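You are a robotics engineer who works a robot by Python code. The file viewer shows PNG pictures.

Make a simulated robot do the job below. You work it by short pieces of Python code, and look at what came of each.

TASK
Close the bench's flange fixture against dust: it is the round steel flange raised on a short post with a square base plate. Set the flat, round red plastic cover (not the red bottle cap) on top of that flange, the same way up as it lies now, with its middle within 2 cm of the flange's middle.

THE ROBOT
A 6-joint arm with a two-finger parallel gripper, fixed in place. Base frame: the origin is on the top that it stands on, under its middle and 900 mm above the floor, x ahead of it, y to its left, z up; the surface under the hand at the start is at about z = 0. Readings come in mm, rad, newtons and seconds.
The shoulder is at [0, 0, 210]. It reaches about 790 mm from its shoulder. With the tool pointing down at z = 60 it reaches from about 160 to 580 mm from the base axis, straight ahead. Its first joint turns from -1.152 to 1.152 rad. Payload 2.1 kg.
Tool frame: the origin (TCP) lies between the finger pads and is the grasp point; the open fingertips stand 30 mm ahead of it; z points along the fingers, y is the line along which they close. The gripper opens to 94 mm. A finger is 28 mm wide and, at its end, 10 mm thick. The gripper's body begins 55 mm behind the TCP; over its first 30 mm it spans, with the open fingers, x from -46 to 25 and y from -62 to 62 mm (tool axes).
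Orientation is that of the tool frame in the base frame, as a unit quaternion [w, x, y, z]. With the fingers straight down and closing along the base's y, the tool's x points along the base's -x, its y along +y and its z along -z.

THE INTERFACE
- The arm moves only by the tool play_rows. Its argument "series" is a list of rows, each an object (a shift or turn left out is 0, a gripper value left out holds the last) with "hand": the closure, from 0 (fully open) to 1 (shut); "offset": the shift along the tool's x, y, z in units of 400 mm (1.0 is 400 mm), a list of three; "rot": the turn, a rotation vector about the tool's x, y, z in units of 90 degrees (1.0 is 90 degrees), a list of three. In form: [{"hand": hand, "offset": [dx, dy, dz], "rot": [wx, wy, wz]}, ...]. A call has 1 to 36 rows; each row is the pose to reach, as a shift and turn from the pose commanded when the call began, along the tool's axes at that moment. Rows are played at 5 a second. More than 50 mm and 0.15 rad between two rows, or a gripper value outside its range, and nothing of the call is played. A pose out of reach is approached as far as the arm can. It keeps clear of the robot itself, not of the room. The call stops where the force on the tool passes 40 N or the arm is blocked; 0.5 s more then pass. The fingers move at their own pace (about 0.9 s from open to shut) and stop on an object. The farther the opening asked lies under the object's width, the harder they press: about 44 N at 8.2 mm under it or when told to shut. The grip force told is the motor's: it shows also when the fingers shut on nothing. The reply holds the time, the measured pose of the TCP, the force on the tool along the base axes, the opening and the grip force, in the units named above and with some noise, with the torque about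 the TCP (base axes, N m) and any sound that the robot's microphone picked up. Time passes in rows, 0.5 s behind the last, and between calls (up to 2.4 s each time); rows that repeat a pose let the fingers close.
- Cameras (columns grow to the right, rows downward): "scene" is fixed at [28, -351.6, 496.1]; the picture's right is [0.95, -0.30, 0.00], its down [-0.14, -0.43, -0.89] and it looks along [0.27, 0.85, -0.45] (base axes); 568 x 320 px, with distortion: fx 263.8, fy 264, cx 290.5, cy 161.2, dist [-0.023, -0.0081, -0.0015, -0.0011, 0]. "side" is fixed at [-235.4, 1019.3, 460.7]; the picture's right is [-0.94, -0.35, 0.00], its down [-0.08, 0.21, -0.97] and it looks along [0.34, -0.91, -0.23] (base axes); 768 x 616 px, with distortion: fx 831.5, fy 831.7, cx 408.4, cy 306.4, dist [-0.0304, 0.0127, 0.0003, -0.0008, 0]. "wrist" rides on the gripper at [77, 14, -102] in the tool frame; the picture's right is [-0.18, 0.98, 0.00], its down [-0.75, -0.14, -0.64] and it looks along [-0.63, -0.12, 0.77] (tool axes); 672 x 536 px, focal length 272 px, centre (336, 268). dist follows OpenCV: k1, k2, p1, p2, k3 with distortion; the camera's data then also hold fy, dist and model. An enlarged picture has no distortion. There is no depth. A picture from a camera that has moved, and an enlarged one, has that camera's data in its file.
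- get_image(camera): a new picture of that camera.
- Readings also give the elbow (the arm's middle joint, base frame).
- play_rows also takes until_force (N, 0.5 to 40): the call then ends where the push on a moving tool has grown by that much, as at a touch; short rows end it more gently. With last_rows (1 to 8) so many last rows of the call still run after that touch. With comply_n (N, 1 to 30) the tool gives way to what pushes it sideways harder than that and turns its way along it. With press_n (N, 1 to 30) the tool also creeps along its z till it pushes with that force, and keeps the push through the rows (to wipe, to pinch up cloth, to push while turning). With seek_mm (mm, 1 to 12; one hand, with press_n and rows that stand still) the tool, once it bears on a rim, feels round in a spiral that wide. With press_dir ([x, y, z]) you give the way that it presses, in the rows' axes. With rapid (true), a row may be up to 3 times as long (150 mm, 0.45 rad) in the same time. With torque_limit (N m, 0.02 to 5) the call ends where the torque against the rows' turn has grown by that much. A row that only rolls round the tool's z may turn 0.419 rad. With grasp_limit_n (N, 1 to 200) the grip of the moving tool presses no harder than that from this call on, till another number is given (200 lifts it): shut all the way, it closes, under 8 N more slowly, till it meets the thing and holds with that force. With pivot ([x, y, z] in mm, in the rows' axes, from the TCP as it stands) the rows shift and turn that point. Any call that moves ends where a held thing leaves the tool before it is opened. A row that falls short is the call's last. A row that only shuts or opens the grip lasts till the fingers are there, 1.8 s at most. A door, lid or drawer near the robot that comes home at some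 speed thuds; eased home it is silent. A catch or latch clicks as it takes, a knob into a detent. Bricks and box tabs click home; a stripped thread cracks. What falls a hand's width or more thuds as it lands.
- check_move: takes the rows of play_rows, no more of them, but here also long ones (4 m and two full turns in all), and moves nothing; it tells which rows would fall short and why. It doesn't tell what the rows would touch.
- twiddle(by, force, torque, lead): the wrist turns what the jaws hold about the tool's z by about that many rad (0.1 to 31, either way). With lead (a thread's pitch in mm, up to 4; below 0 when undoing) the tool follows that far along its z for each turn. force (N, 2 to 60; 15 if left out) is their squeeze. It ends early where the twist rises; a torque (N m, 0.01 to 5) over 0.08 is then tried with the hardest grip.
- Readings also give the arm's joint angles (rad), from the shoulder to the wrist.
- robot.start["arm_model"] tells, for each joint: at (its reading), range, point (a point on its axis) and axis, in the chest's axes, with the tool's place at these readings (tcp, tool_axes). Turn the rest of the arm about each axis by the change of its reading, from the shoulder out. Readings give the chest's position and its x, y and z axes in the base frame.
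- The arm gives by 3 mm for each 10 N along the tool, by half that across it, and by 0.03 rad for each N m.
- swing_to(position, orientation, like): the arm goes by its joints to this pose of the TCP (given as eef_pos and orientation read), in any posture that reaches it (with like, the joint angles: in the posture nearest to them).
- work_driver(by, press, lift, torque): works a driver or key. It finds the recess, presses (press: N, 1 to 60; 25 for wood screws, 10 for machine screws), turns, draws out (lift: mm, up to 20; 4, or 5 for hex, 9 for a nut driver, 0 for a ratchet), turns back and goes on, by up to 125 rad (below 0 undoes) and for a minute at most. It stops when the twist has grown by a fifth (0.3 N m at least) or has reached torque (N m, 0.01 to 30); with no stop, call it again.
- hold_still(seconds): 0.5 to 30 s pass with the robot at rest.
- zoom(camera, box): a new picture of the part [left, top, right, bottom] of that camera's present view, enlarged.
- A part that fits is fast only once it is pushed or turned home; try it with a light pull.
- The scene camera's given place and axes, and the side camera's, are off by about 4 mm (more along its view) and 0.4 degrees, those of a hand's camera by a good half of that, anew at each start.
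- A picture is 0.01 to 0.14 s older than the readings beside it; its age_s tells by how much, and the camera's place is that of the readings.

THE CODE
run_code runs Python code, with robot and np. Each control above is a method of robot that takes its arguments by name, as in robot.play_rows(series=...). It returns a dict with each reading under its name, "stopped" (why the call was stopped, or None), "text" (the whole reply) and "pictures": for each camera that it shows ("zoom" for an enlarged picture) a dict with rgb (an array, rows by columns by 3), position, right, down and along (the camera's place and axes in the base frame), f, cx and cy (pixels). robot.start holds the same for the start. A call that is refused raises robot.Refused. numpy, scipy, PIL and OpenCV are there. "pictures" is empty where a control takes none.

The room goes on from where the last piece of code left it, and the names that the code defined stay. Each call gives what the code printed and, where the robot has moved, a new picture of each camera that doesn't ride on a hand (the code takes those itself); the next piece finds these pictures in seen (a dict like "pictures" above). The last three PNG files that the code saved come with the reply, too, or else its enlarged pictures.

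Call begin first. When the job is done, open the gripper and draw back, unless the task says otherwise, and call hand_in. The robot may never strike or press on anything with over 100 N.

Request:
begin()

```text
The code runs in /workdir/runs/start0.
time_s: 0.0
eef_pos: [302.7, 186.8, 351.4]
orientation: [0.0, 0.0, 1.0, 0.0]
contact_force: [0.0, 0.0, -0.2]
moment: [0.01, -0.01, 0.02]
width: 94.1
grip_force: 0.0
joint angles: [-0.559, 0.087, 0.0, 1.21, 0.0, 1.571, 0.559]
elbow: [18.0, 13.1, 458.4]
chest position: [0.1, -0.4, 210.3]
chest axes: [[1.0, 0.0, 0.0], [0.0, 1.0, 0.0], [0.0, 0.0, 1.0]]
at 0 s; pictures: scene, side
```

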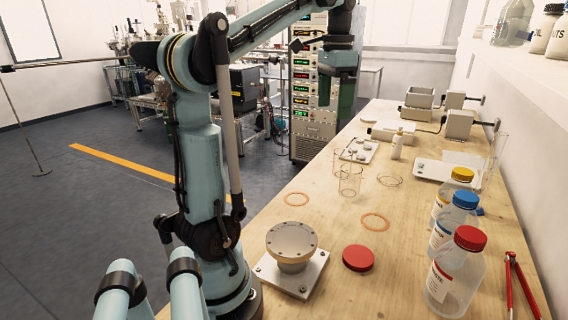

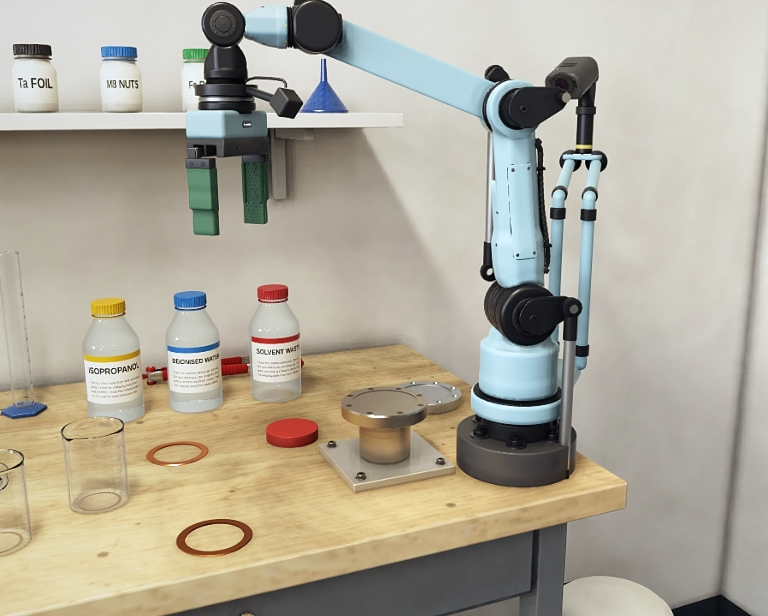

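```python
from PIL import Image
print(robot.start.keys())
print(robot.start['arm_model'])
r=robot.get_image(camera='wrist')
p=r['pictures']['wrist']
print({k:v for k,v in p.items() if k!='rgb'})
Image.fromarray(p['rgb']).save('w.png')
z=robot.zoom(camera='scene',box=[240,200,400,310]); Image.fromarray(z['pictures']['zoom']['rgb']).save('z1.png')
z1=z['pictures']['zoom']; print({k:v for k,v in z1.items() if k!='rgb'},z1['rgb'].shape)
z=robot.zoom(camera='side',box=[250,350,490,510]); Image.fromarray(z['pictures']['zoom']['rgb']).save('z2.png')
z2=z['pictures']['zoom']; print({k:v for k,v in z2.items() if k!='rgb'},z2['rgb'].shape)
```

```text
dict_keys(['stopped', 'text', 'time_s', 'eef_pos', 'orientation', 'contact_force', 'moment', 'width', 'grip_force', 'joint angles', 'elbow', 'chest position', 'chest axes', 'pictures', 'arm_model'])
{'at': [-0.55851, 0.08762, 0.0, 1.20916, 0.0, 1.5708, 0.55851], 'range': [[-1.11701, 1.11701], [-0.90757, 1.46608], [0.0, 0.0], [0.48869, 2.9147], [-2.86234, 2.86234], [-2.00713, 2.00713], [-3.00197, 3.00197]], 'point': [[0.0, 0.0, -110.0], [0.0, 0.0, 0.0], [5.6, 3.5, 74.7], [18.6, 11.6, 249.1], [216.9, 135.5, 337.5], [301.7, 188.5, 337.5], [301.7, 188.5, 276.5]], 'axis': [[0.0, 0.0, -1.0], [0.0, 0.0, 0.0], [0.0, 0.0, 0.0], [0.0, 0.0, 0.0], [0.8481, 0.5299, 0.0], [-0.5299, 0.8481, -0.0001], [0.0001, 0.0, -1.0]], 'slides': [False, False, False, False, False, False, False], 'tcp': [301.7, 188.5, 141.5], 'tool_axes': [[-1.0, 0.0, -0.0001], [0.0, 1.0, 0.0], [0.0001, 0.0, -1.0]]}
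{'position': array([224.8, 200.8, 454.1]), 'right': array([ 1.843e-01,  9.829e-01, -3.000e-04]), 'down': array([ 0.7537, -0.1411,  0.6419]), 'along': array([ 0.6309, -0.1185, -0.7668]), 'f': 271.6, 'cx': 336.0, 'cy': 268.0, 'age_s': 0.036}
{'position': array([  28. , -351.6,  496.1]), 'right': array([ 0.9532, -0.3023,  0.    ]), 'down': array([-0.1367, -0.4311, -0.8919]), 'along': array([ 0.2697,  0.8501, -0.4523]), 'f': 748.1, 'cx': 198.1, 'cy': -110.2, 'age_s': 0.04} (319, 568, 3)
{'position': array([-235.4, 1019.3,  460.7]), 'right': array([-0.9351, -0.3543,  0.    ]), 'down': array([-0.0807,  0.2129, -0.9737]), 'along': array([ 0.345 , -0.9106, -0.2277]), 'f': 2655.8, 'cx': 506.7, 'cy': -88.3, 'age_s': 0.042} (614, 768, 3)
at 0 s; pictures: w.png, z1.png, z2.png
```

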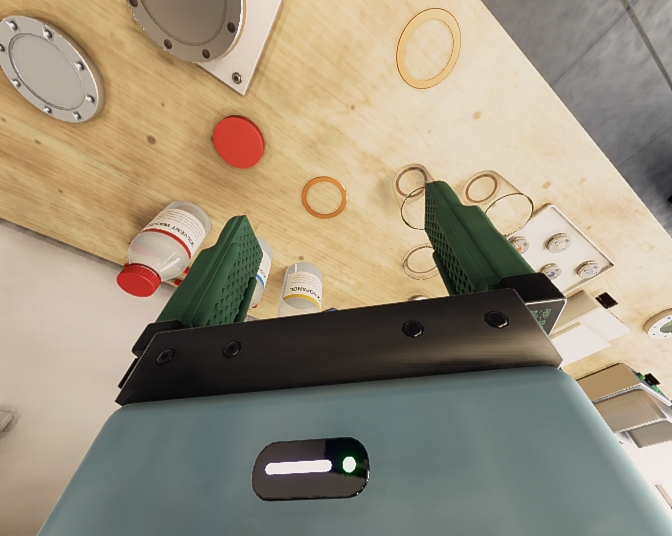

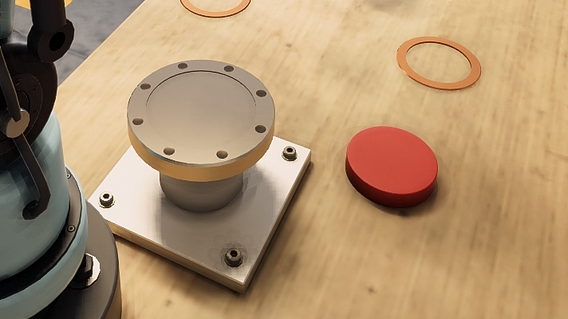

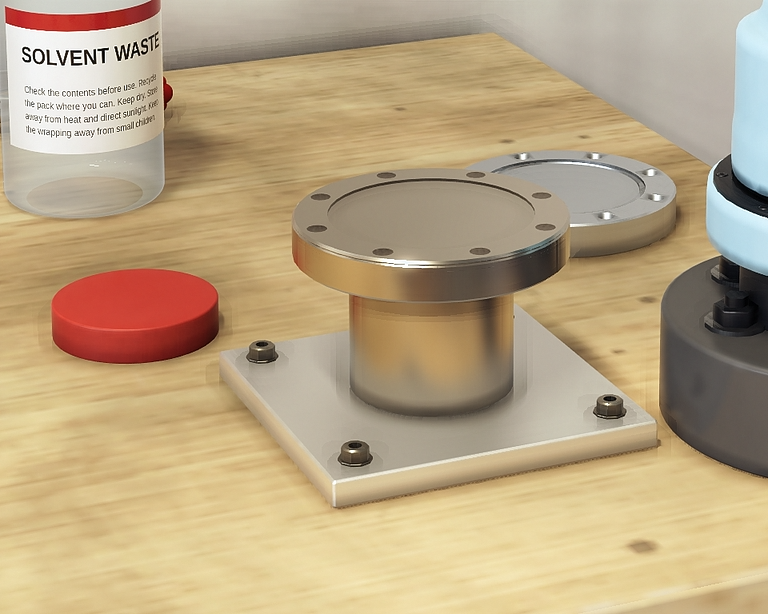

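```python
w0=p
def ray(c,u,v):
    d=np.array(c['along'])+np.array(c['right'])*(u-c['cx'])/c['f']+np.array(c['down'])*(v-c['cy'])/c['f']
    return np.array(c['position'],float),d/np.linalg.norm(d)
def tri(obs):
    A=np.zeros((3,3));b=np.zeros(3)
    for c,u,v in obs:
        o,d=ray(c,u,v);M=np.eye(3)-np.outer(d,d);A+=M;b+=M@o
    x=np.linalg.solve(A,b)
    res=[np.linalg.norm(np.cross(x-ray(*o)[0],ray(*o)[1])) for o in obs]
    return x.round(1),np.round(res,1)
def onz(c,u,v,z):
    o,d=ray(c,u,v);return o+d*(z-o[2])/d[2]
def proj(c,P):
    q=np.array(P)-c['position'];zz=q@c['along']
    return np.array([c['cx']+c['f']*(q@c['right'])/zz,c['cy']+c['f']*(q@c['down'])/zz])
print('cover',tri([(z1,392,160),(z2,135,301),(w0,238,140)]))
print('cover',tri([(z1,392,160),(z2,135,301)]))
print('flange',tri([(z1,201,111),(z2,431,213)]))
print('bolt',tri([(z1,289,151),(z2,262,345),(w0,236,78)]))
print('corner',tri([(z1,311,149),(z2,220,352),(w0,245,94)]))
print('ring',tri([(z1,439,63),(w0,324,197)]))
for a in [(z2,52,305),(z2,218,298)]: print(onz(*a,15))
for a in [(z2,293,220),(z2,570,210)]: print(onz(*a,80))
```

```text
cover (array([314.8,  31.8,  17.7]), array([3.4, 3. , 5.1]))
cover (array([317.5,  29.2,  18.2]), array([0.9, 0.9]))
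flange (array([161.2,  58.6,  89.6]), array([0.9, 0.9]))
bolt (array([238.4,  63. ,  20.7]), array([1.5, 1.5, 1.8]))
corner (array([258.4,  64.8,  15. ]), array([2.4, 1.8, 3. ]))
ring (array([434.4, 139.1,   0.6]), array([2.9, 2.9]))
[355.61421985  38.47228379  15.        ]
[289.44368499   4.25480452  15.        ]
[223.67022897  61.354299    80.        ]
[118.85029176   8.29198223  80.        ]
at 0 s; pictures: none, as the robot has not moved
```

```python
from scipy.spatial.transform import Rotation as R
def Rq(q): return R.from_quat([q[1],q[2],q[3],q[0]])
R0=Rq([0,0,1,0])
def Ryaw(deg): return R.from_euler('z',deg,degrees=True)*R0
cmdP=np.array(robot.start['eef_pos'],float); cmdR=Rq(robot.start['orientation'])
def row(P,Rt,hand=None,P0=None,Rb=None):
    P0=cmdP if P0 is None else P0; Rb=cmdR if Rb is None else Rb
    d={'offset':(Rb.inv().apply(np.array(P)-P0)/400).tolist(),'rot':((Rb.inv()*Rt).as_rotvec()/(np.pi/2)).tolist()}
    if hand is not None: d['hand']=hand
    return d
for yaw in [0,20,60,90,110,150,-45,-70,-90,-130]:
    rows=[row([316,30,200],Ryaw(yaw)),row([316,30,35],Ryaw(yaw)),row([316,30,170],Ryaw(yaw)),row([161,59,170],Ryaw(yaw)),row([161,59,122],Ryaw(yaw))]
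    try:
        print(yaw,robot.check_move(series=rows)['text'])
    except robot.Refused as e: print(yaw,'ref',e)
```

```text
0 every row is in reach
20 every row is in reach
60 every row is in reach
90 every row is in reach
110 every row is in reach
150 every row is in reach
-45 every row is in reach
-70 every row is in reach
-90 every row is in reach
-130 every row is in reach
at 0 s; pictures: scene, side
```

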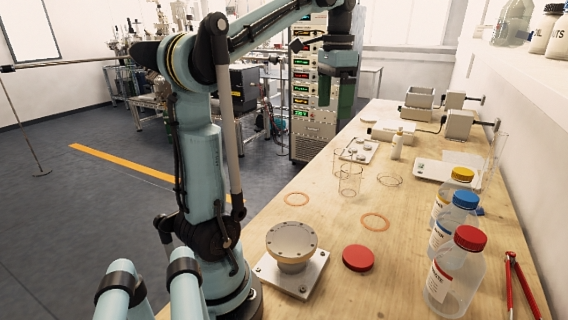

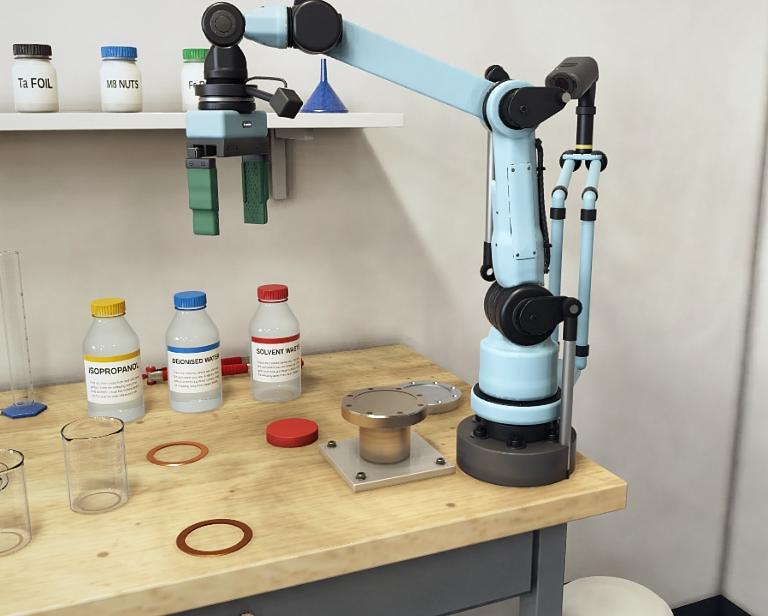

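```python
from scipy.spatial.transform import Slerp
def show(r):
    print({k:r.get(k) for k in ['stopped','time_s','eef_pos','orientation','contact_force','moment','width','grip_force','joint angles']})
def move(P,Rt=None,hand=None,step=25,astep=0.1,hold=1,**kw):
    global cmdP,cmdR
    P=np.array(P,float); Rt=cmdR if Rt is None else Rt
    n=max(1,int(np.ceil(max(np.linalg.norm(P-cmdP)/step,(cmdR.inv()*Rt).magnitude()/astep))))
    sl=Slerp([0,1],R.concatenate([cmdR,Rt]))
    rows=[row(cmdP+(P-cmdP)*i/n,sl(i/n),hand) for i in range(1,n+1)]
    rows+= [rows[-1]]*hold
    r=robot.play_rows(series=rows,**kw)
    if r['stopped']:
        cmdP=np.array(r['eef_pos'],float); cmdR=Rq(r['orientation']); print(r['text'])
    else: cmdP=P;cmdR=Rt
    show(r); return r
def wrist(name='w.png'):
    p=robot.get_image(camera='wrist')['pictures']['wrist']; Image.fromarray(p['rgb']).save(name); return p
def zoom(cam,box,name):
    p=robot.zoom(camera=cam,box=box)['pictures']['zoom']; Image.fromarray(p['rgb']).save(name); return p
sc=robot.start['pictures']['scene']; sd=robot.start['pictures']['side']
print('red cap',tri([(sc,470,234),(sd,272,289),(w0,137,281)]))
print('blue cap',tri([(sc,466,196),(sd,190,296)]))
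print('yellow cap',tri([(sc,463,171),(sd,107,302)]))
print('plate corner',onz(z1,245,283,13))
r=move([305,50,260],Ryaw(-70))
w1=wrist()
```

```text
red cap (array([ 424.1, -114.1,  183.1]), array([1.6, 3.9, 3. ]))
blue cap (array([516.8, -25.3, 184.3]), array([2.3, 2.3]))
yellow cap (array([602. ,  59.3, 185.5]), array([2.8, 2.8]))
plate corner [163.11390622 -34.51140965  13.        ]
{'stopped': None, 'time_s': 3.0, 'eef_pos': [306.7, 52.9, 260.9], 'orientation': [-0.003, 0.574, 0.819, 0.0], 'contact_force': [-0.6, -0.7, -0.2], 'moment': [0.02, -0.01, -0.01], 'width': 94.1, 'grip_force': 0.1, 'joint angles': [-0.168, -0.161, 0.0, 1.573, 0.005, 1.573, 1.391]}
at 3 s; pictures: scene, side, w.png
```

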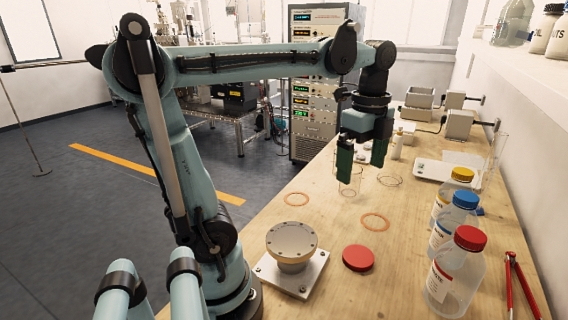

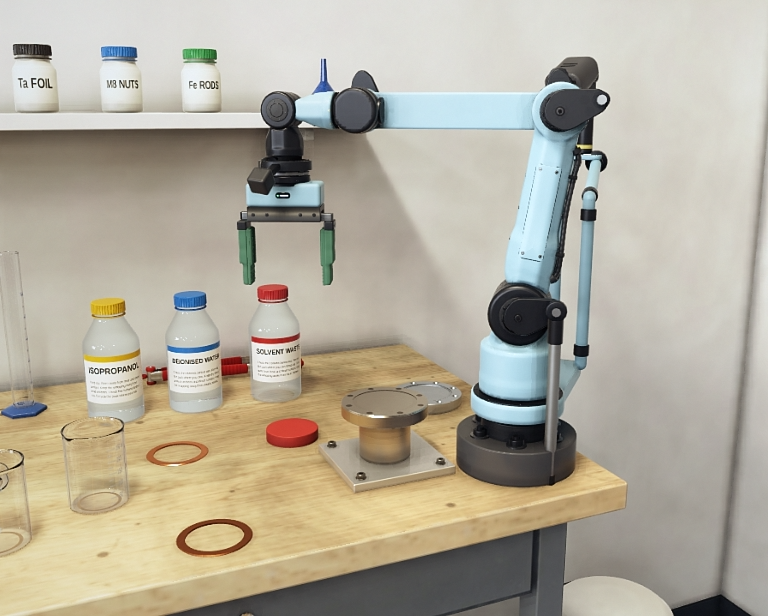

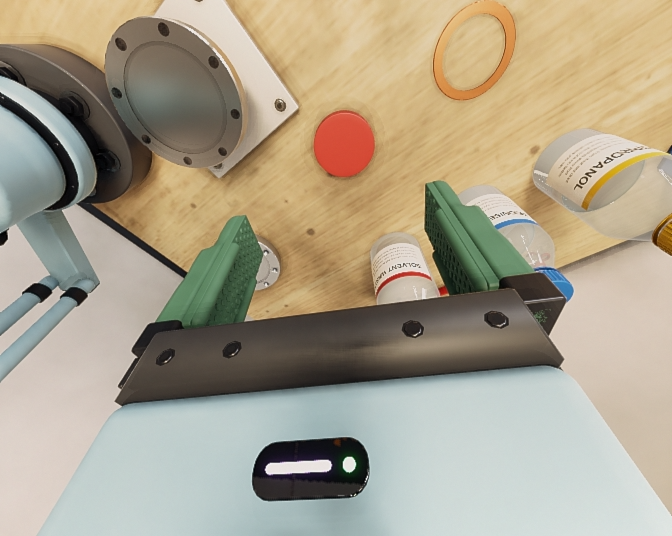

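```python
import cv2
def redfit(c,z,seed):
    im=c['rgb'].astype(int)
    m=((im[...,0]>1.9*im[...,1])&(im[...,0]>1.9*im[...,2])&(im[...,0]>70)).astype(np.uint8)
    n,lab=cv2.connectedComponents(m)
    u,v=np.round(proj(c,seed)).astype(int)
    mm=(lab==lab[v,u]).astype(np.uint8)
    ct=max(cv2.findContours(mm,cv2.RETR_EXTERNAL,cv2.CHAIN_APPROX_NONE)[0],key=len)[:,0]
    pts=np.array([onz(c,a,b,z)[:2] for a,b in ct])
    return circ(pts),pts.min(0).round(1),pts.max(0).round(1)
def circ(pts):
    A=np.c_[2*pts,np.ones(len(pts))];s=np.linalg.lstsq(A,(pts**2).sum(1),rcond=None)[0]
    rr=np.sqrt(s[2]+s[0]**2+s[1]**2)
    return s[:2].round(1),round(2*rr,1),round(np.std(np.linalg.norm(pts-s[:2],axis=1)),2)
print(redfit(w1,17,[316,30,17]))
holes=[(163,29),(214,62),(236,114),(222,151),(187,162),(146,139),(116,92),(121,44)]
for zz in (85,89,93): print(zz,circ(np.array([onz(w1,*h,zz)[:2] for h in holes])))
h1=[(182,66),(229,68),(260,93),(260,128),(222,154),(169,151),(137,121),(145,86)]
for zz in (85,89,93): print(zz,circ(np.array([onz(z1,*h,zz)[:2] for h in h1])))
h2=[(386,175),(477,175),(541,195),(545,227),(480,251),(383,251),(316,228),(320,196)]
for zz in (85,89,93): print(zz,circ(np.array([onz(z2,*h,zz)[:2] for h in h2])))
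r=move([315,30,130],hold=2)
w2=wrist()
print(redfit(w2,17,[316,30,17]))
```

```text
((array([317.7,  36.1]), np.float64(73.0), np.float64(0.71)), array([281.8,  -1.3]), array([354.5,  73.8]))
85 (array([161.8,  65.2]), np.float64(100.6), np.float64(0.55))
89 (array([163.7,  66.1]), np.float64(99.1), np.float64(0.54))
93 (array([165.6,  67. ]), np.float64(97.7), np.float64(0.53))
85 (array([162.6,  67.3]), np.float64(100.2), np.float64(0.36))
89 (array([161.3,  63.2]), np.float64(99.2), np.float64(0.36))
93 (array([160. ,  59.1]), np.float64(98.2), np.float64(0.35))
85 (array([168.2,  43.8]), np.float64(102.2), np.float64(0.42))
89 (array([163.9,  54.2]), np.float64(101.1), np.float64(0.41))
93 (array([159.6,  64.6]), np.float64(100.0), np.float64(0.41))
{'stopped': None, 'time_s': 4.8, 'eef_pos': [313.4, 32.8, 128.4], 'orientation': [-0.002, 0.574, 0.819, 0.0], 'contact_force': [-0.1, 0.4, 0.4], 'moment': [-0.01, -0.01, 0.0], 'width': 94.1, 'grip_force': 0.1, 'joint angles': [-0.099, 0.023, 0.0, 2.138, 0.002, 1.573, 1.319]}
((array([317.8,  34.3]), np.float64(73.3), np.float64(0.67)), array([281.8,  -3.3]), array([354.4,  72.1]))
at 5 s; pictures: scene, side, w.png
```

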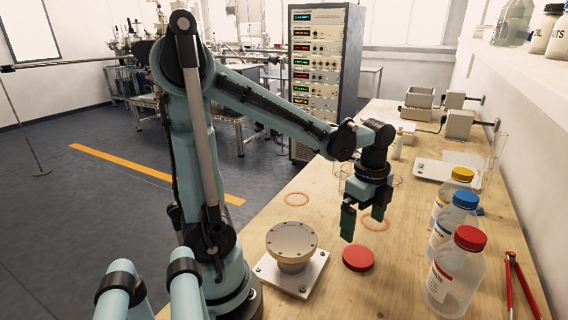

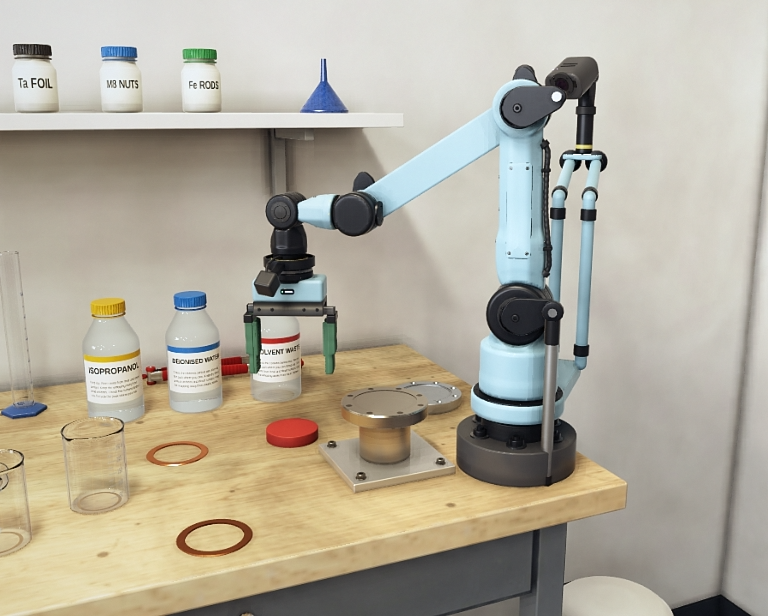

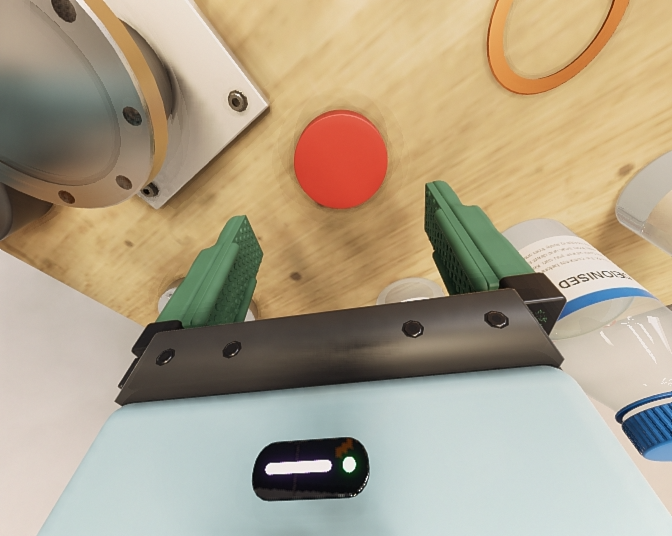

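```python
r=move([318,31.5,62],step=15,hold=3)
w3=wrist()
print(redfit(w3,17,[316,30,17]))
a=zoom('side',[220,340,380,470],'z1.png')
b=zoom('scene',[300,200,420,290],'z2.png')
```

```text
{'stopped': None, 'time_s': 6.5, 'eef_pos': [318.1, 32.3, 62.4], 'orientation': [-0.002, 0.574, 0.819, 0.0], 'contact_force': [-0.5, -0.3, 0.7], 'moment': [-0.01, 0.03, 0.0], 'width': 94.1, 'grip_force': 0.0, 'joint angles': [-0.098, 0.248, 0.0, 2.454, 0.002, 1.573, 1.318]}
((array([317.5,  36.2]), np.float64(73.5), np.float64(0.85)), array([281.8,  -1.4]), array([353.9,  74.3]))
at 7 s; pictures: scene, side, w.png, z1.png, z2.png
```

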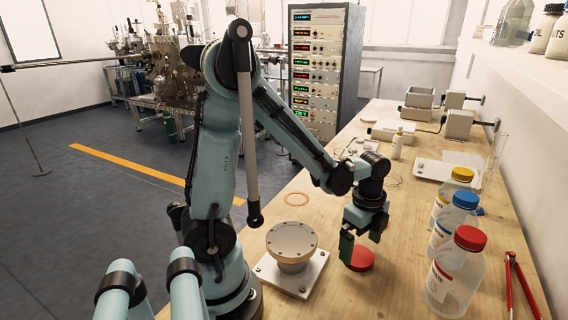

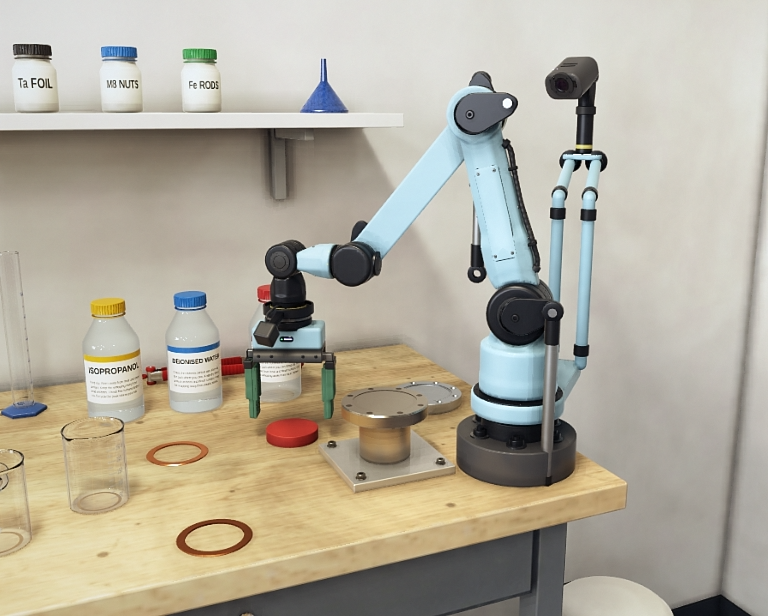

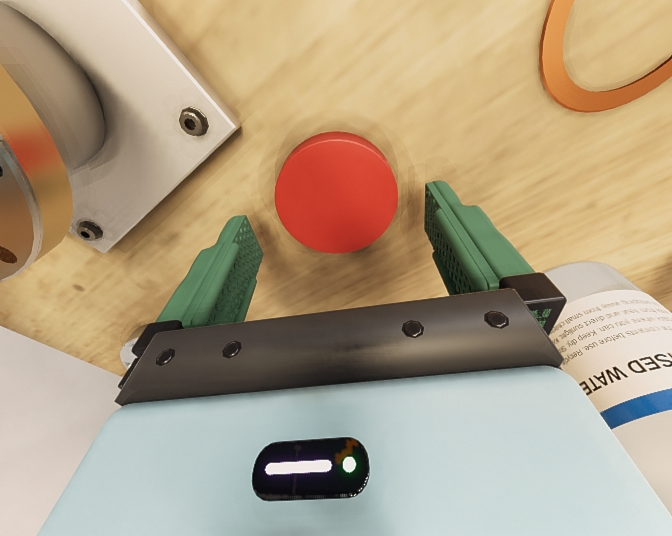

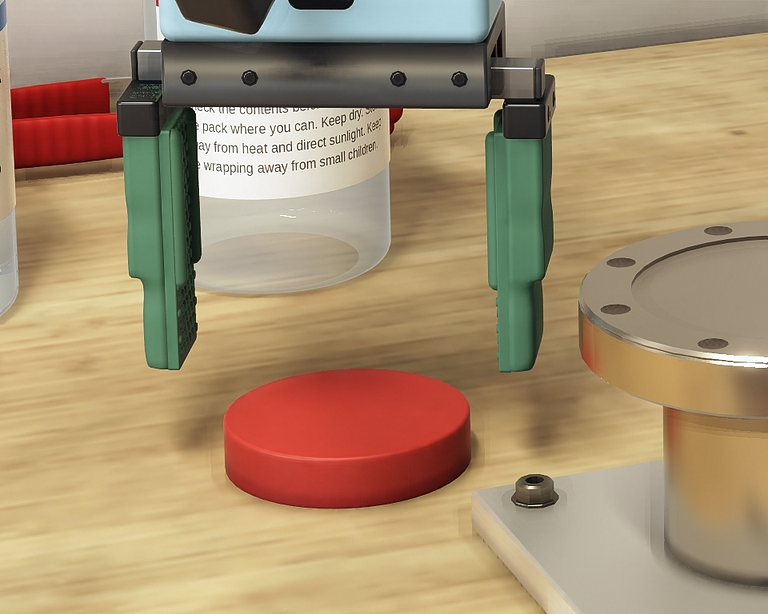

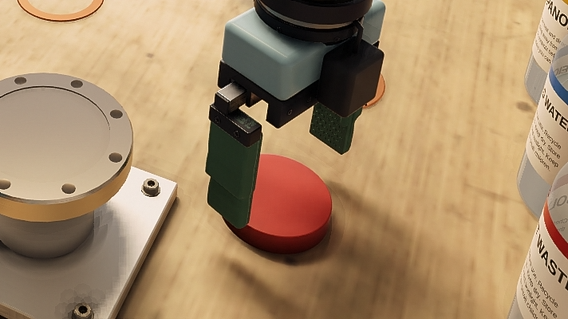

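```python
r=move([317.5,32.5,34],step=6,hold=2,until_force=5)
if not r['stopped']:
    r=robot.play_rows(series=[{'hand':1.0}]*8,grasp_limit_n=20); show(r); print(r['text'])
w4=wrist()
a=zoom('side',[220,340,380,470],'z1.png')
```

```text
{'stopped': None, 'time_s': 8.2, 'eef_pos': [316.1, 33.9, 32.9], 'orientation': [-0.002, 0.574, 0.819, 0.0], 'contact_force': [0.2, 0.7, -0.4], 'moment': [0.0, 0.01, 0.0], 'width': 94.1, 'grip_force': 0.0, 'joint angles': [-0.105, 0.367, 0.0, 2.599, 0.002, 1.573, 1.325]}
{'stopped': None, 'time_s': 11.4, 'eef_pos': [316.1, 33.9, 33.1], 'orientation': [-0.002, 0.574, 0.819, 0.0], 'contact_force': [-0.2, -0.7, 0.1], 'moment': [0.0, 0.01, -0.01], 'width': 73.7, 'grip_force': 16.3, 'joint angles': [-0.105, 0.365, 0.0, 2.597, 0.002, 1.573, 1.325]}
time_s: 11.4
eef_pos: [316.1, 33.9, 33.1]
orientation: [-0.002, 0.574, 0.819, 0.0]
contact_force: [-0.2, -0.7, 0.1]
mean force: [-0.04, -0.04, 0.13]
moment: [0.0, 0.01, -0.01]
width: 73.7
grip_force: 16.3
joint angles: [-0.105, 0.365, 0.0, 2.597, 0.002, 1.573, 1.325]
elbow: [90.2, 10.0, 443.6]
joints allow a turn about the tool's z of: [1.571, -4.189]
chest position: [0.1, -0.4, 210.3]
chest axes: [[1.0, 0.0, 0.0], [0.0, 1.0, 0.0], [0.0, 0.0, 1.0]]
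at 11 s; pictures: scene, side, w.png, z1.png
```

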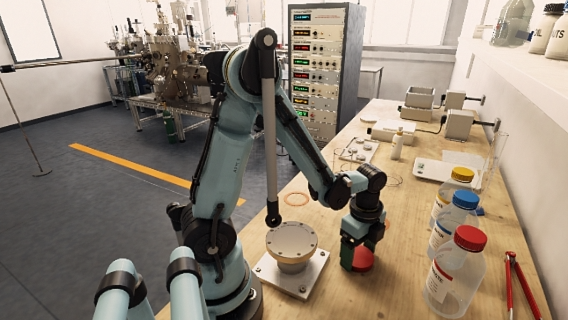

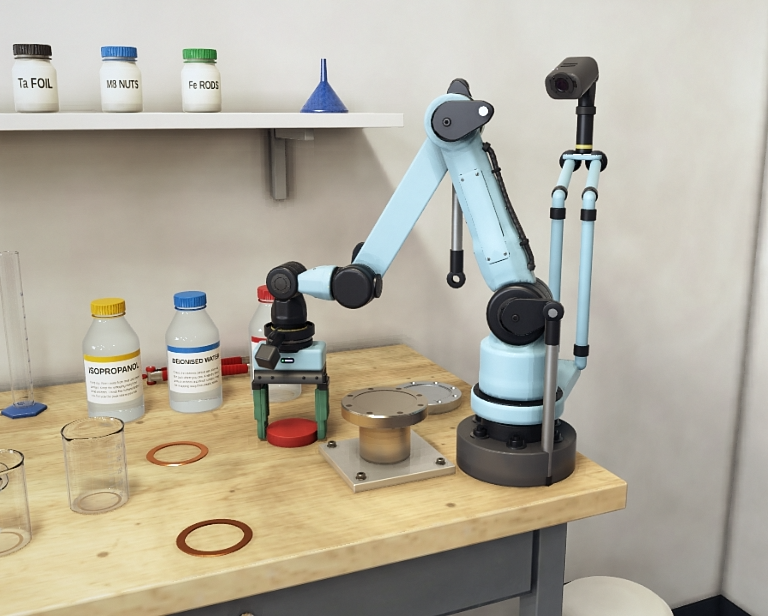

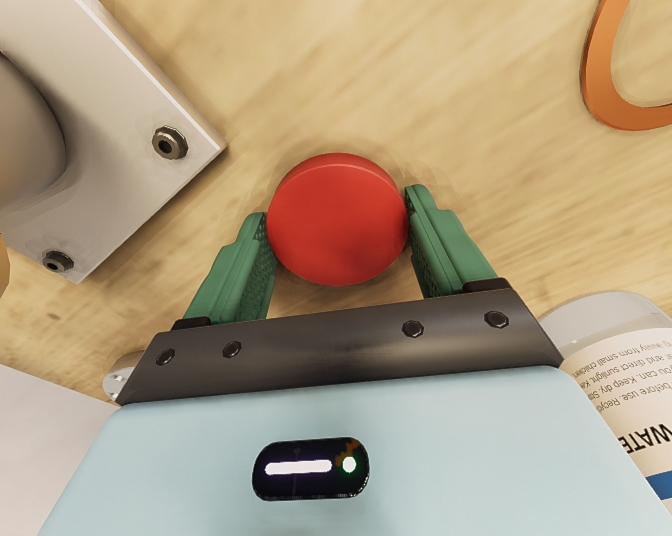

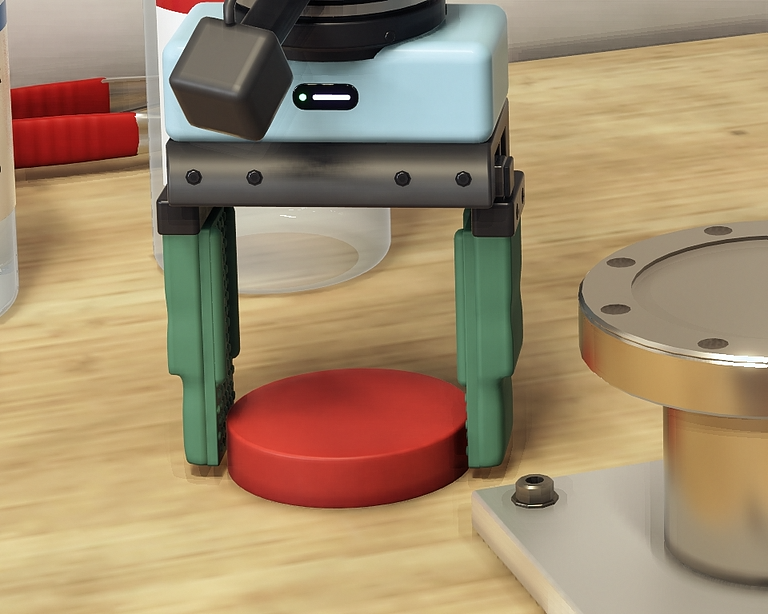

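```python
r=move([317.5,32.5,60],step=8,hold=0)
r=move([315,33,165],step=20,hold=2)
w5=wrist()
a=zoom('side',[220,270,460,460],'z1.png')
print(robot.check_move(series=[row([240,48,165],cmdR),row([162.5,63,160],cmdR),row([162.5,63,118],cmdR)])['text'])
```

```text
{'stopped': None, 'time_s': 12.6, 'eef_pos': [315.3, 35.6, 60.5], 'orientation': [-0.002, 0.574, 0.819, 0.0], 'contact_force': [0.5, -0.1, -0.3], 'moment': [-0.01, -0.01, 0.01], 'width': 73.7, 'grip_force': 17.0, 'joint angles': [-0.106, 0.25, 0.0, 2.47, 0.002, 1.573, 1.326]}
{'stopped': None, 'time_s': 14.4, 'eef_pos': [314.5, 36.5, 163.9], 'orientation': [-0.002, 0.574, 0.819, 0.0], 'contact_force': [0.2, 0.5, -0.5], 'moment': [-0.03, -0.03, 0.01], 'width': 73.7, 'grip_force': 16.5, 'joint angles': [-0.113, -0.052, 0.0, 1.981, 0.002, 1.573, 1.333]}
every row is in reach
at 14 s; pictures: scene, side, w.png, z1.png
```

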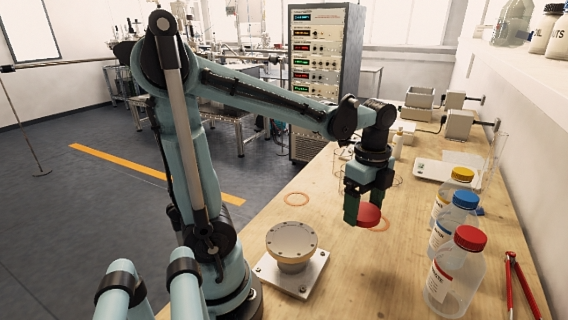

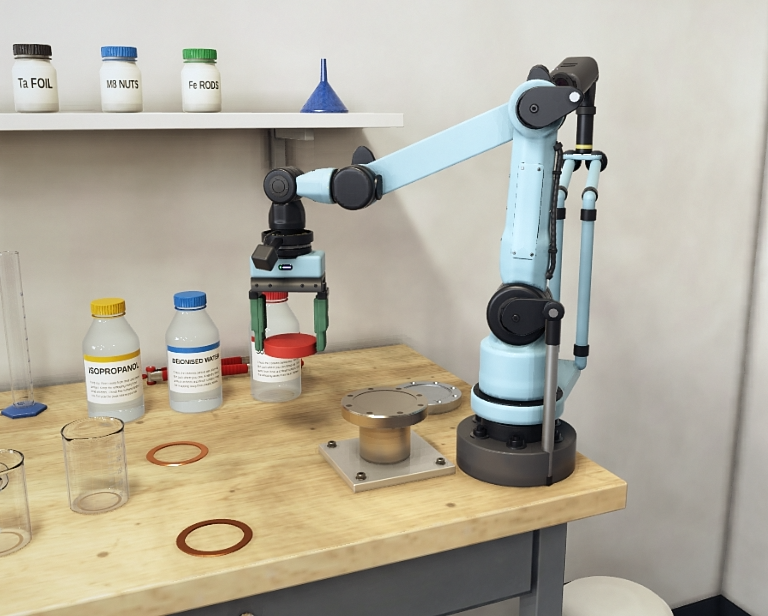

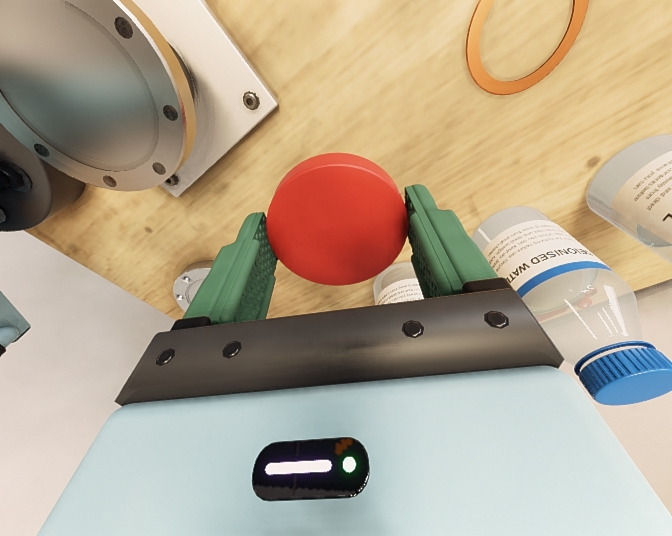

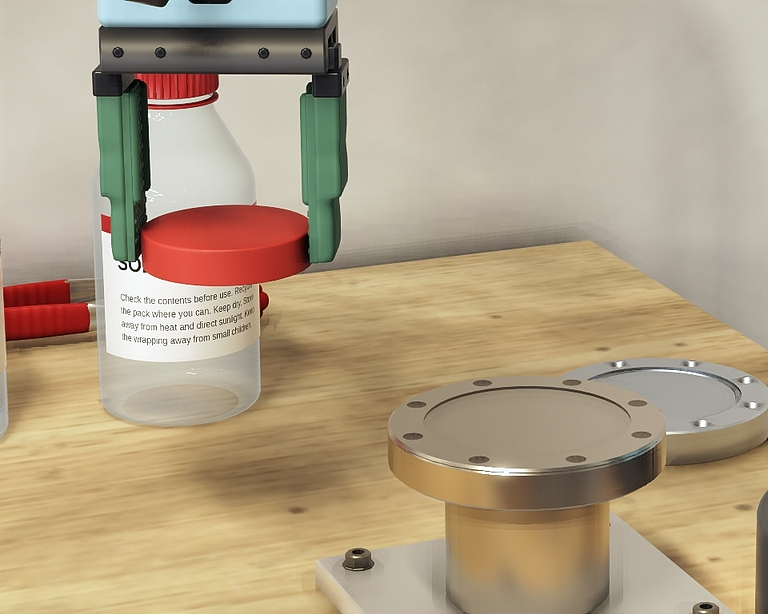

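```python
r=move([200,58,160],step=15,hold=2)
w6=wrist()
```

```text
{'stopped': None, 'time_s': 16.5, 'eef_pos': [198.6, 60.7, 158.9], 'orientation': [-0.002, 0.574, 0.819, 0.0], 'contact_force': [-0.7, -0.2, 0.5], 'moment': [0.02, 0.0, -0.01], 'width': 73.7, 'grip_force': 17.3, 'joint angles': [-0.295, -0.56, 0.0, 1.841, 0.003, 1.573, 1.517]}
at 17 s; pictures: scene, side, w.png
```

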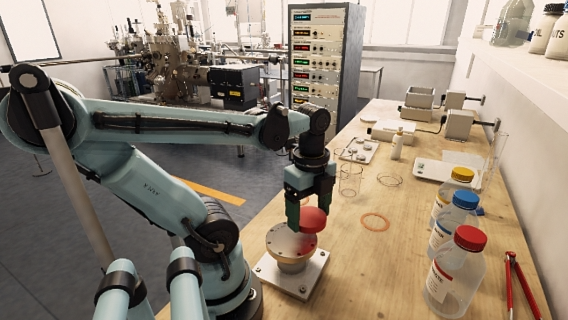

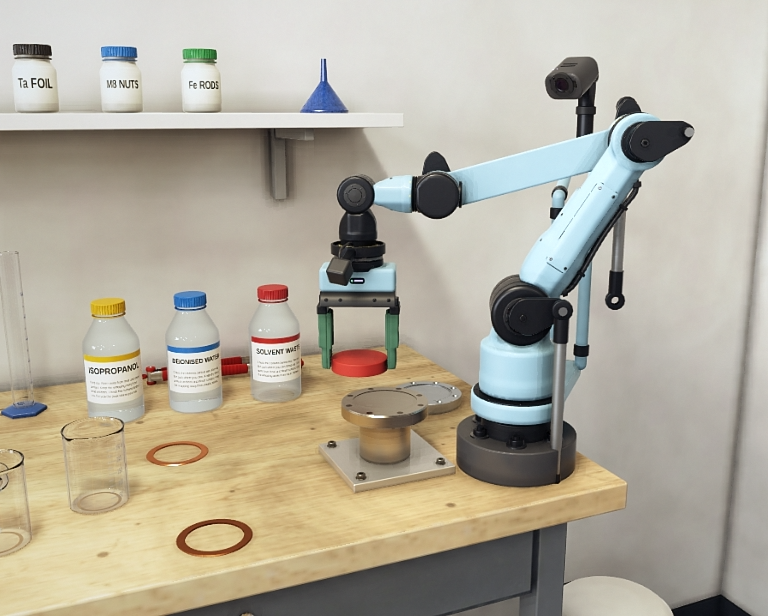

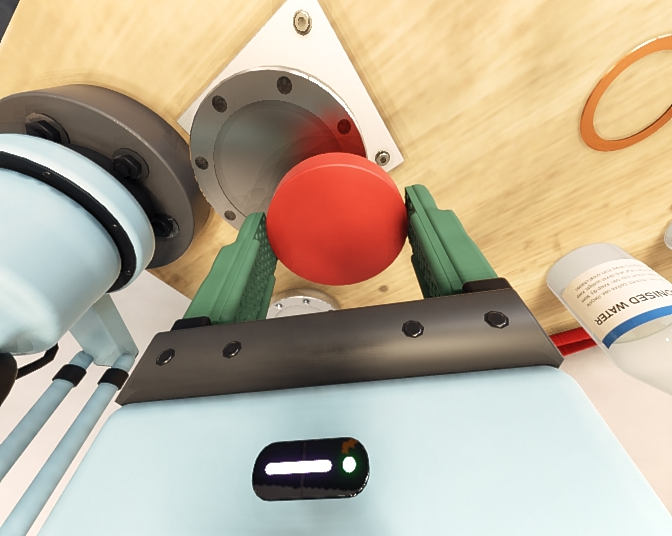

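```python
h6=[(344,126),(284,85),(219,104),(201,163),(229,215)]
for zz in (87,89,91,93): print(zz,circ(np.array([onz(w6,*h,zz)[:2] for h in h6])))
print(tri([(w6,344,126),(w1,214,62),(w5,124,28),(w2,63,9)]))
r=move([163.5,62,142],step=10,hold=3)
w7=wrist()
a=zoom('side',[300,320,470,460],'z1.png')
b=zoom('scene',[240,190,350,280],'z2.png')
```

```text
87 (array([160.5,  63.7]), np.float64(100.3), np.float64(0.07))
89 (array([160.7,  64.5]), np.float64(99.1), np.float64(0.07))
91 (array([161. ,  65.3]), np.float64(98.0), np.float64(0.07))
93 (array([161.3,  66.2]), np.float64(96.8), np.float64(0.07))
(array([196.3,  99.7,  85.3]), array([0.8, 1.6, 0.3, 0.9]))
{'stopped': None, 'time_s': 18.2, 'eef_pos': [162.0, 65.0, 142.1], 'orientation': [-0.002, 0.574, 0.819, 0.0], 'contact_force': [-0.1, -0.7, -0.1], 'moment': [0.03, 0.01, 0.0], 'width': 73.7, 'grip_force': 17.2, 'joint angles': [-0.372, -0.738, 0.0, 1.801, 0.003, 1.573, 1.592]}
at 18 s; pictures: scene, side, w.png, z1.png, z2.png
```

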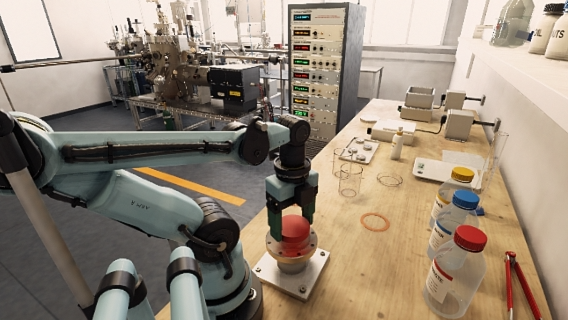

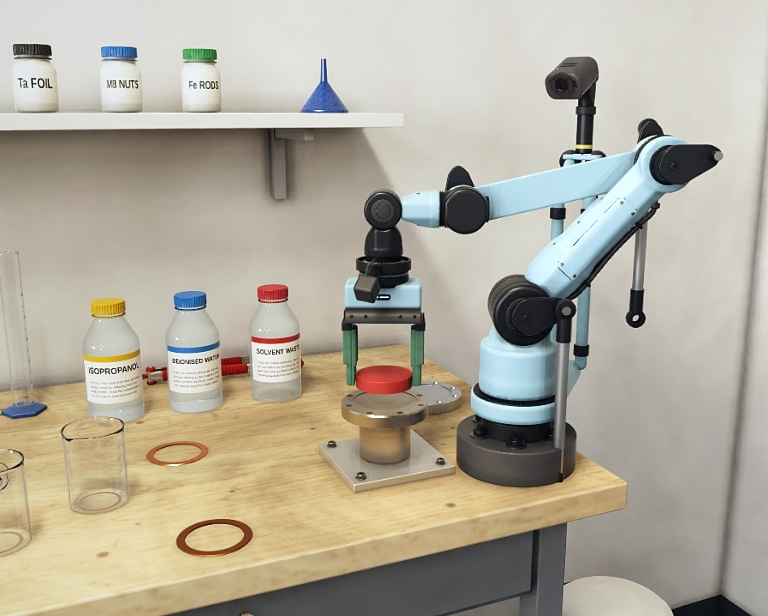

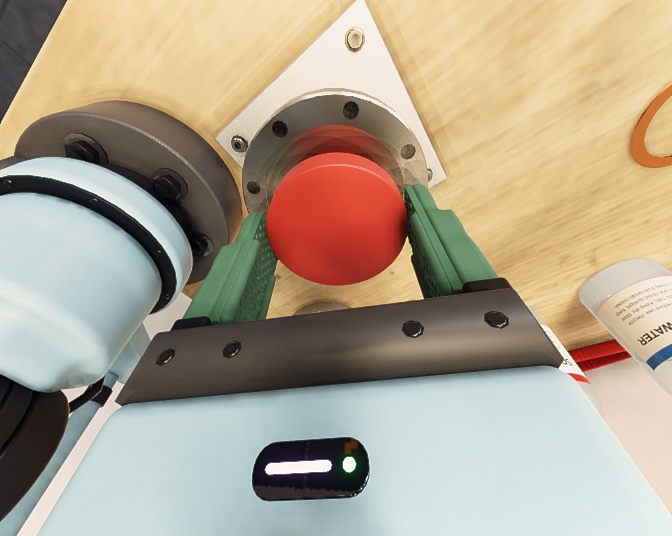

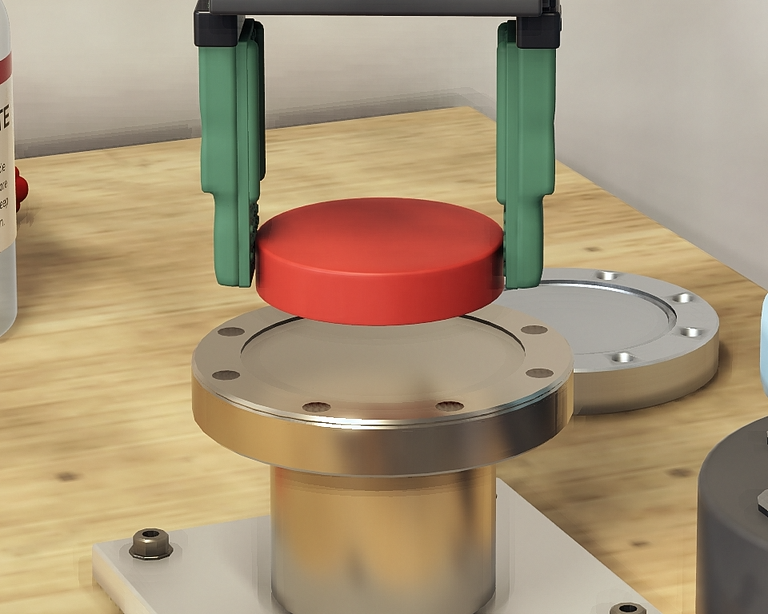

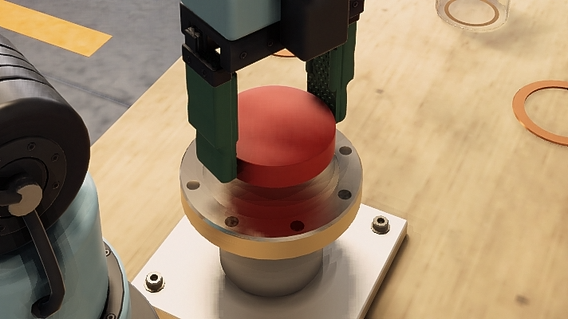

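```python
r=move([162.5,61.5,128],step=5,hold=1,until_force=4)
if not r['stopped']:
    r=move([162.5,61.5,113],step=1.2,hold=1,until_force=3)
r=robot.hold_still(seconds=0.6); print(r['text'])
w8=wrist()
a=zoom('side',[300,320,470,460],'z1.png')
b=zoom('scene',[240,190,350,280],'z2.png')
```

```text
{'stopped': None, 'time_s': 19.2, 'eef_pos': [162.2, 61.6, 126.8], 'orientation': [-0.002, 0.574, 0.819, 0.0], 'contact_force': [1.2, 1.3, -0.2], 'moment': [-0.01, 0.0, -0.01], 'width': 73.7, 'grip_force': 17.3, 'joint angles': [-0.363, -0.721, 0.0, 1.874, 0.003, 1.573, 1.583]}
time_s: 21.6
eef_pos: [161.2, 62.4, 121.2]
orientation: [-0.002, 0.574, 0.819, 0.0]
contact_force: [-0.4, 0.3, 0.7]
moment: [-0.02, 0.02, 0.01]
width: 73.7
grip_force: 16.5
joint angles: [-0.368, -0.703, 0.0, 1.918, 0.003, 1.573, 1.588]
elbow: [-148.9, -59.4, 402.0]
joints allow a turn about the tool's z of: [1.396, -4.538]
chest position: [0.1, -0.4, 210.3]
chest axes: [[1.0, 0.0, 0.0], [0.0, 1.0, 0.0], [0.0, 0.0, 1.0]]
stopped in row 9: the force on the tool changed by as much as was asked; the commanded pose now lies on the row's line, as far along as the tool got
{'stopped': "stopped in row 9: the force on the tool changed by as much as was asked; the commanded pose now lies on the row's line, as far along as the tool got", 'time_s': 21.6, 'eef_pos': [161.2, 62.4, 121.2], 'orientation': [-0.002, 0.574, 0.819, 0.0], 'contact_force': [-0.4, 0.3, 0.7], 'moment': [-0.02, 0.02, 0.01], 'width': 73.7, 'grip_force': 16.5, 'joint angles': [-0.368, -0.703, 0.0, 1.918, 0.003, 1.573, 1.588]}
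time_s: 22.2
eef_pos: [161.2, 62.4, 121.2]
orientation: [-0.002, 0.574, 0.819, 0.0]
contact_force: [-0.6, -0.7, 0.4]
mean force: [0.16, 0.01, 0.04]
moment: [0.01, -0.02, -0.03]
width: 73.7
grip_force: 17.2
joint angles: [-0.368, -0.703, 0.0, 1.916, 0.003, 1.573, 1.588]
elbow: [-148.9, -59.4, 402.0]
chest position: [0.1, -0.4, 210.3]
chest axes: [[1.0, 0.0, 0.0], [0.0, 1.0, 0.0], [0.0, 0.0, 1.0]]
at 22 s; pictures: scene, side, w.png, z1.png, z2.png
```

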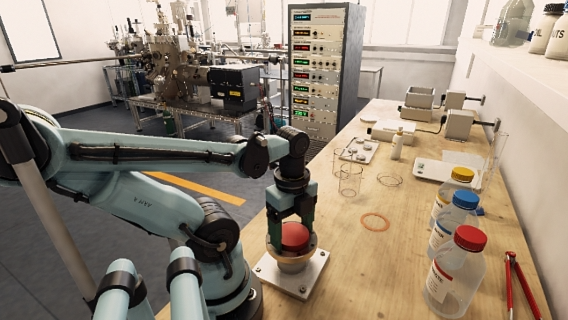

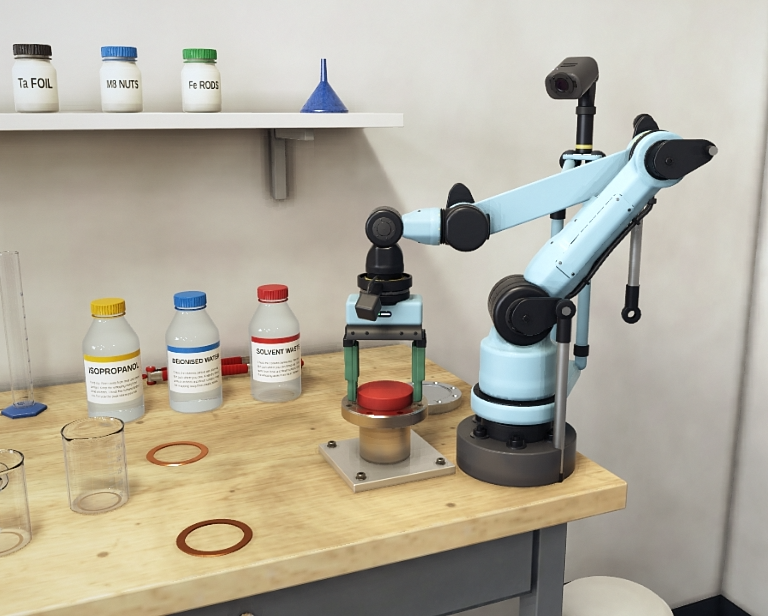

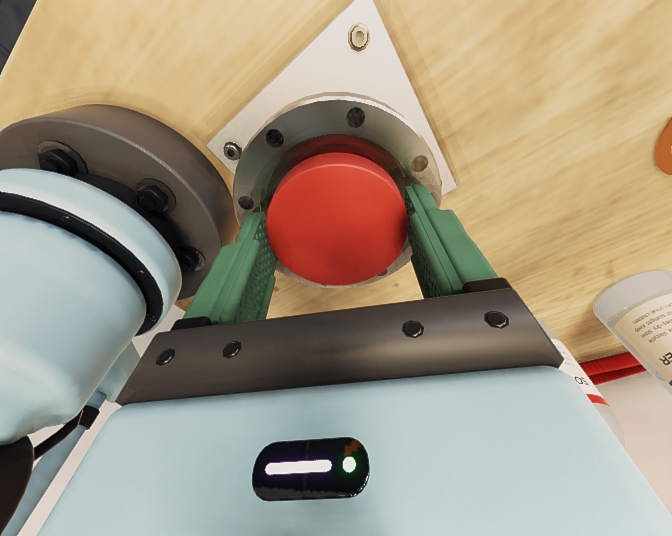

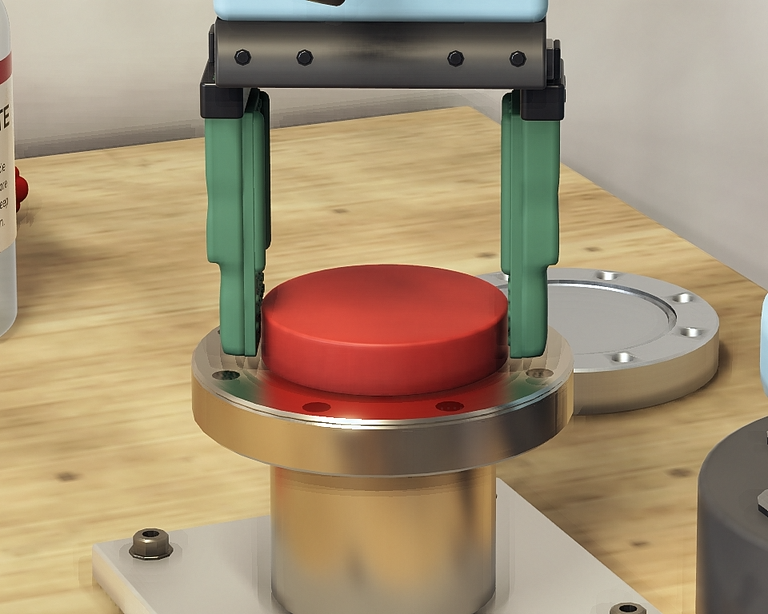

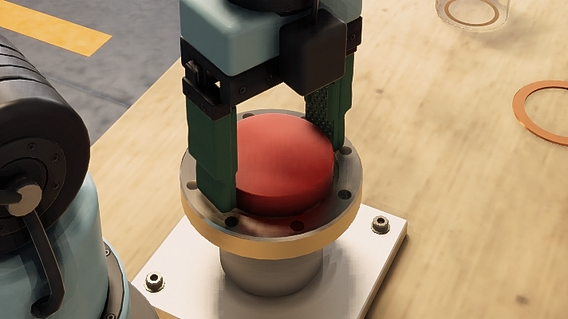

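```python
print(cmdP)
r=move(cmdP+[0.5,0,-6],step=0.6,hold=1,until_force=5)
r=robot.hold_still(seconds=0.6); print(r['text'])
w8=wrist()
a=zoom('side',[300,320,470,460],'z1.png')
b=zoom('scene',[240,190,350,280],'z2.png')
```

```text
[161.2  62.4 121.2]
time_s: 23.9
eef_pos: [161.2, 62.4, 121.2]
orientation: [-0.002, 0.574, 0.819, 0.0]
contact_force: [-0.7, 0.8, -0.8]
moment: [0.03, -0.03, 0.0]
width: 73.7
grip_force: 17.2
joint angles: [-0.368, -0.703, 0.0, 1.916, 0.003, 1.573, 1.588]
elbow: [-148.9, -59.4, 402.0]
joints allow a turn about the tool's z of: [1.396, -4.538]
chest position: [0.1, -0.4, 210.3]
chest axes: [[1.0, 0.0, 0.0], [0.0, 1.0, 0.0], [0.0, 0.0, 1.0]]
stopped in row 6: the force on the tool changed by as much as was asked; the commanded pose now lies on the row's line, as far along as the tool got
{'stopped': "stopped in row 6: the force on the tool changed by as much as was asked; the commanded pose now lies on the row's line, as far along as the tool got", 'time_s': 23.9, 'eef_pos': [161.2, 62.4, 121.2], 'orientation': [-0.002, 0.574, 0.819, 0.0], 'contact_force': [-0.7, 0.8, -0.8], 'moment': [0.03, -0.03, 0.0], 'width': 73.7, 'grip_force': 17.2, 'joint angles': [-0.368, -0.703, 0.0, 1.916, 0.003, 1.573, 1.588]}
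time_s: 24.4
eef_pos: [160.2, 63.6, 119.4]
orientation: [-0.002, 0.574, 0.819, 0.0]
contact_force: [0.1, 0.2, 0.5]
mean force: [-0.2, 0.05, 0.15]
moment: [0.04, -0.01, -0.03]
width: 73.7
grip_force: 17.5
joint angles: [-0.372, -0.709, 0.0, 1.913, 0.003, 1.573, 1.592]
elbow: [-152.0, -59.5, 398.8]
chest position: [0.1, -0.4, 210.3]
chest axes: [[1.0, 0.0, 0.0], [0.0, 1.0, 0.0], [0.0, 0.0, 1.0]]
at 24 s; pictures: scene, side, w.png, z1.png, z2.png
```

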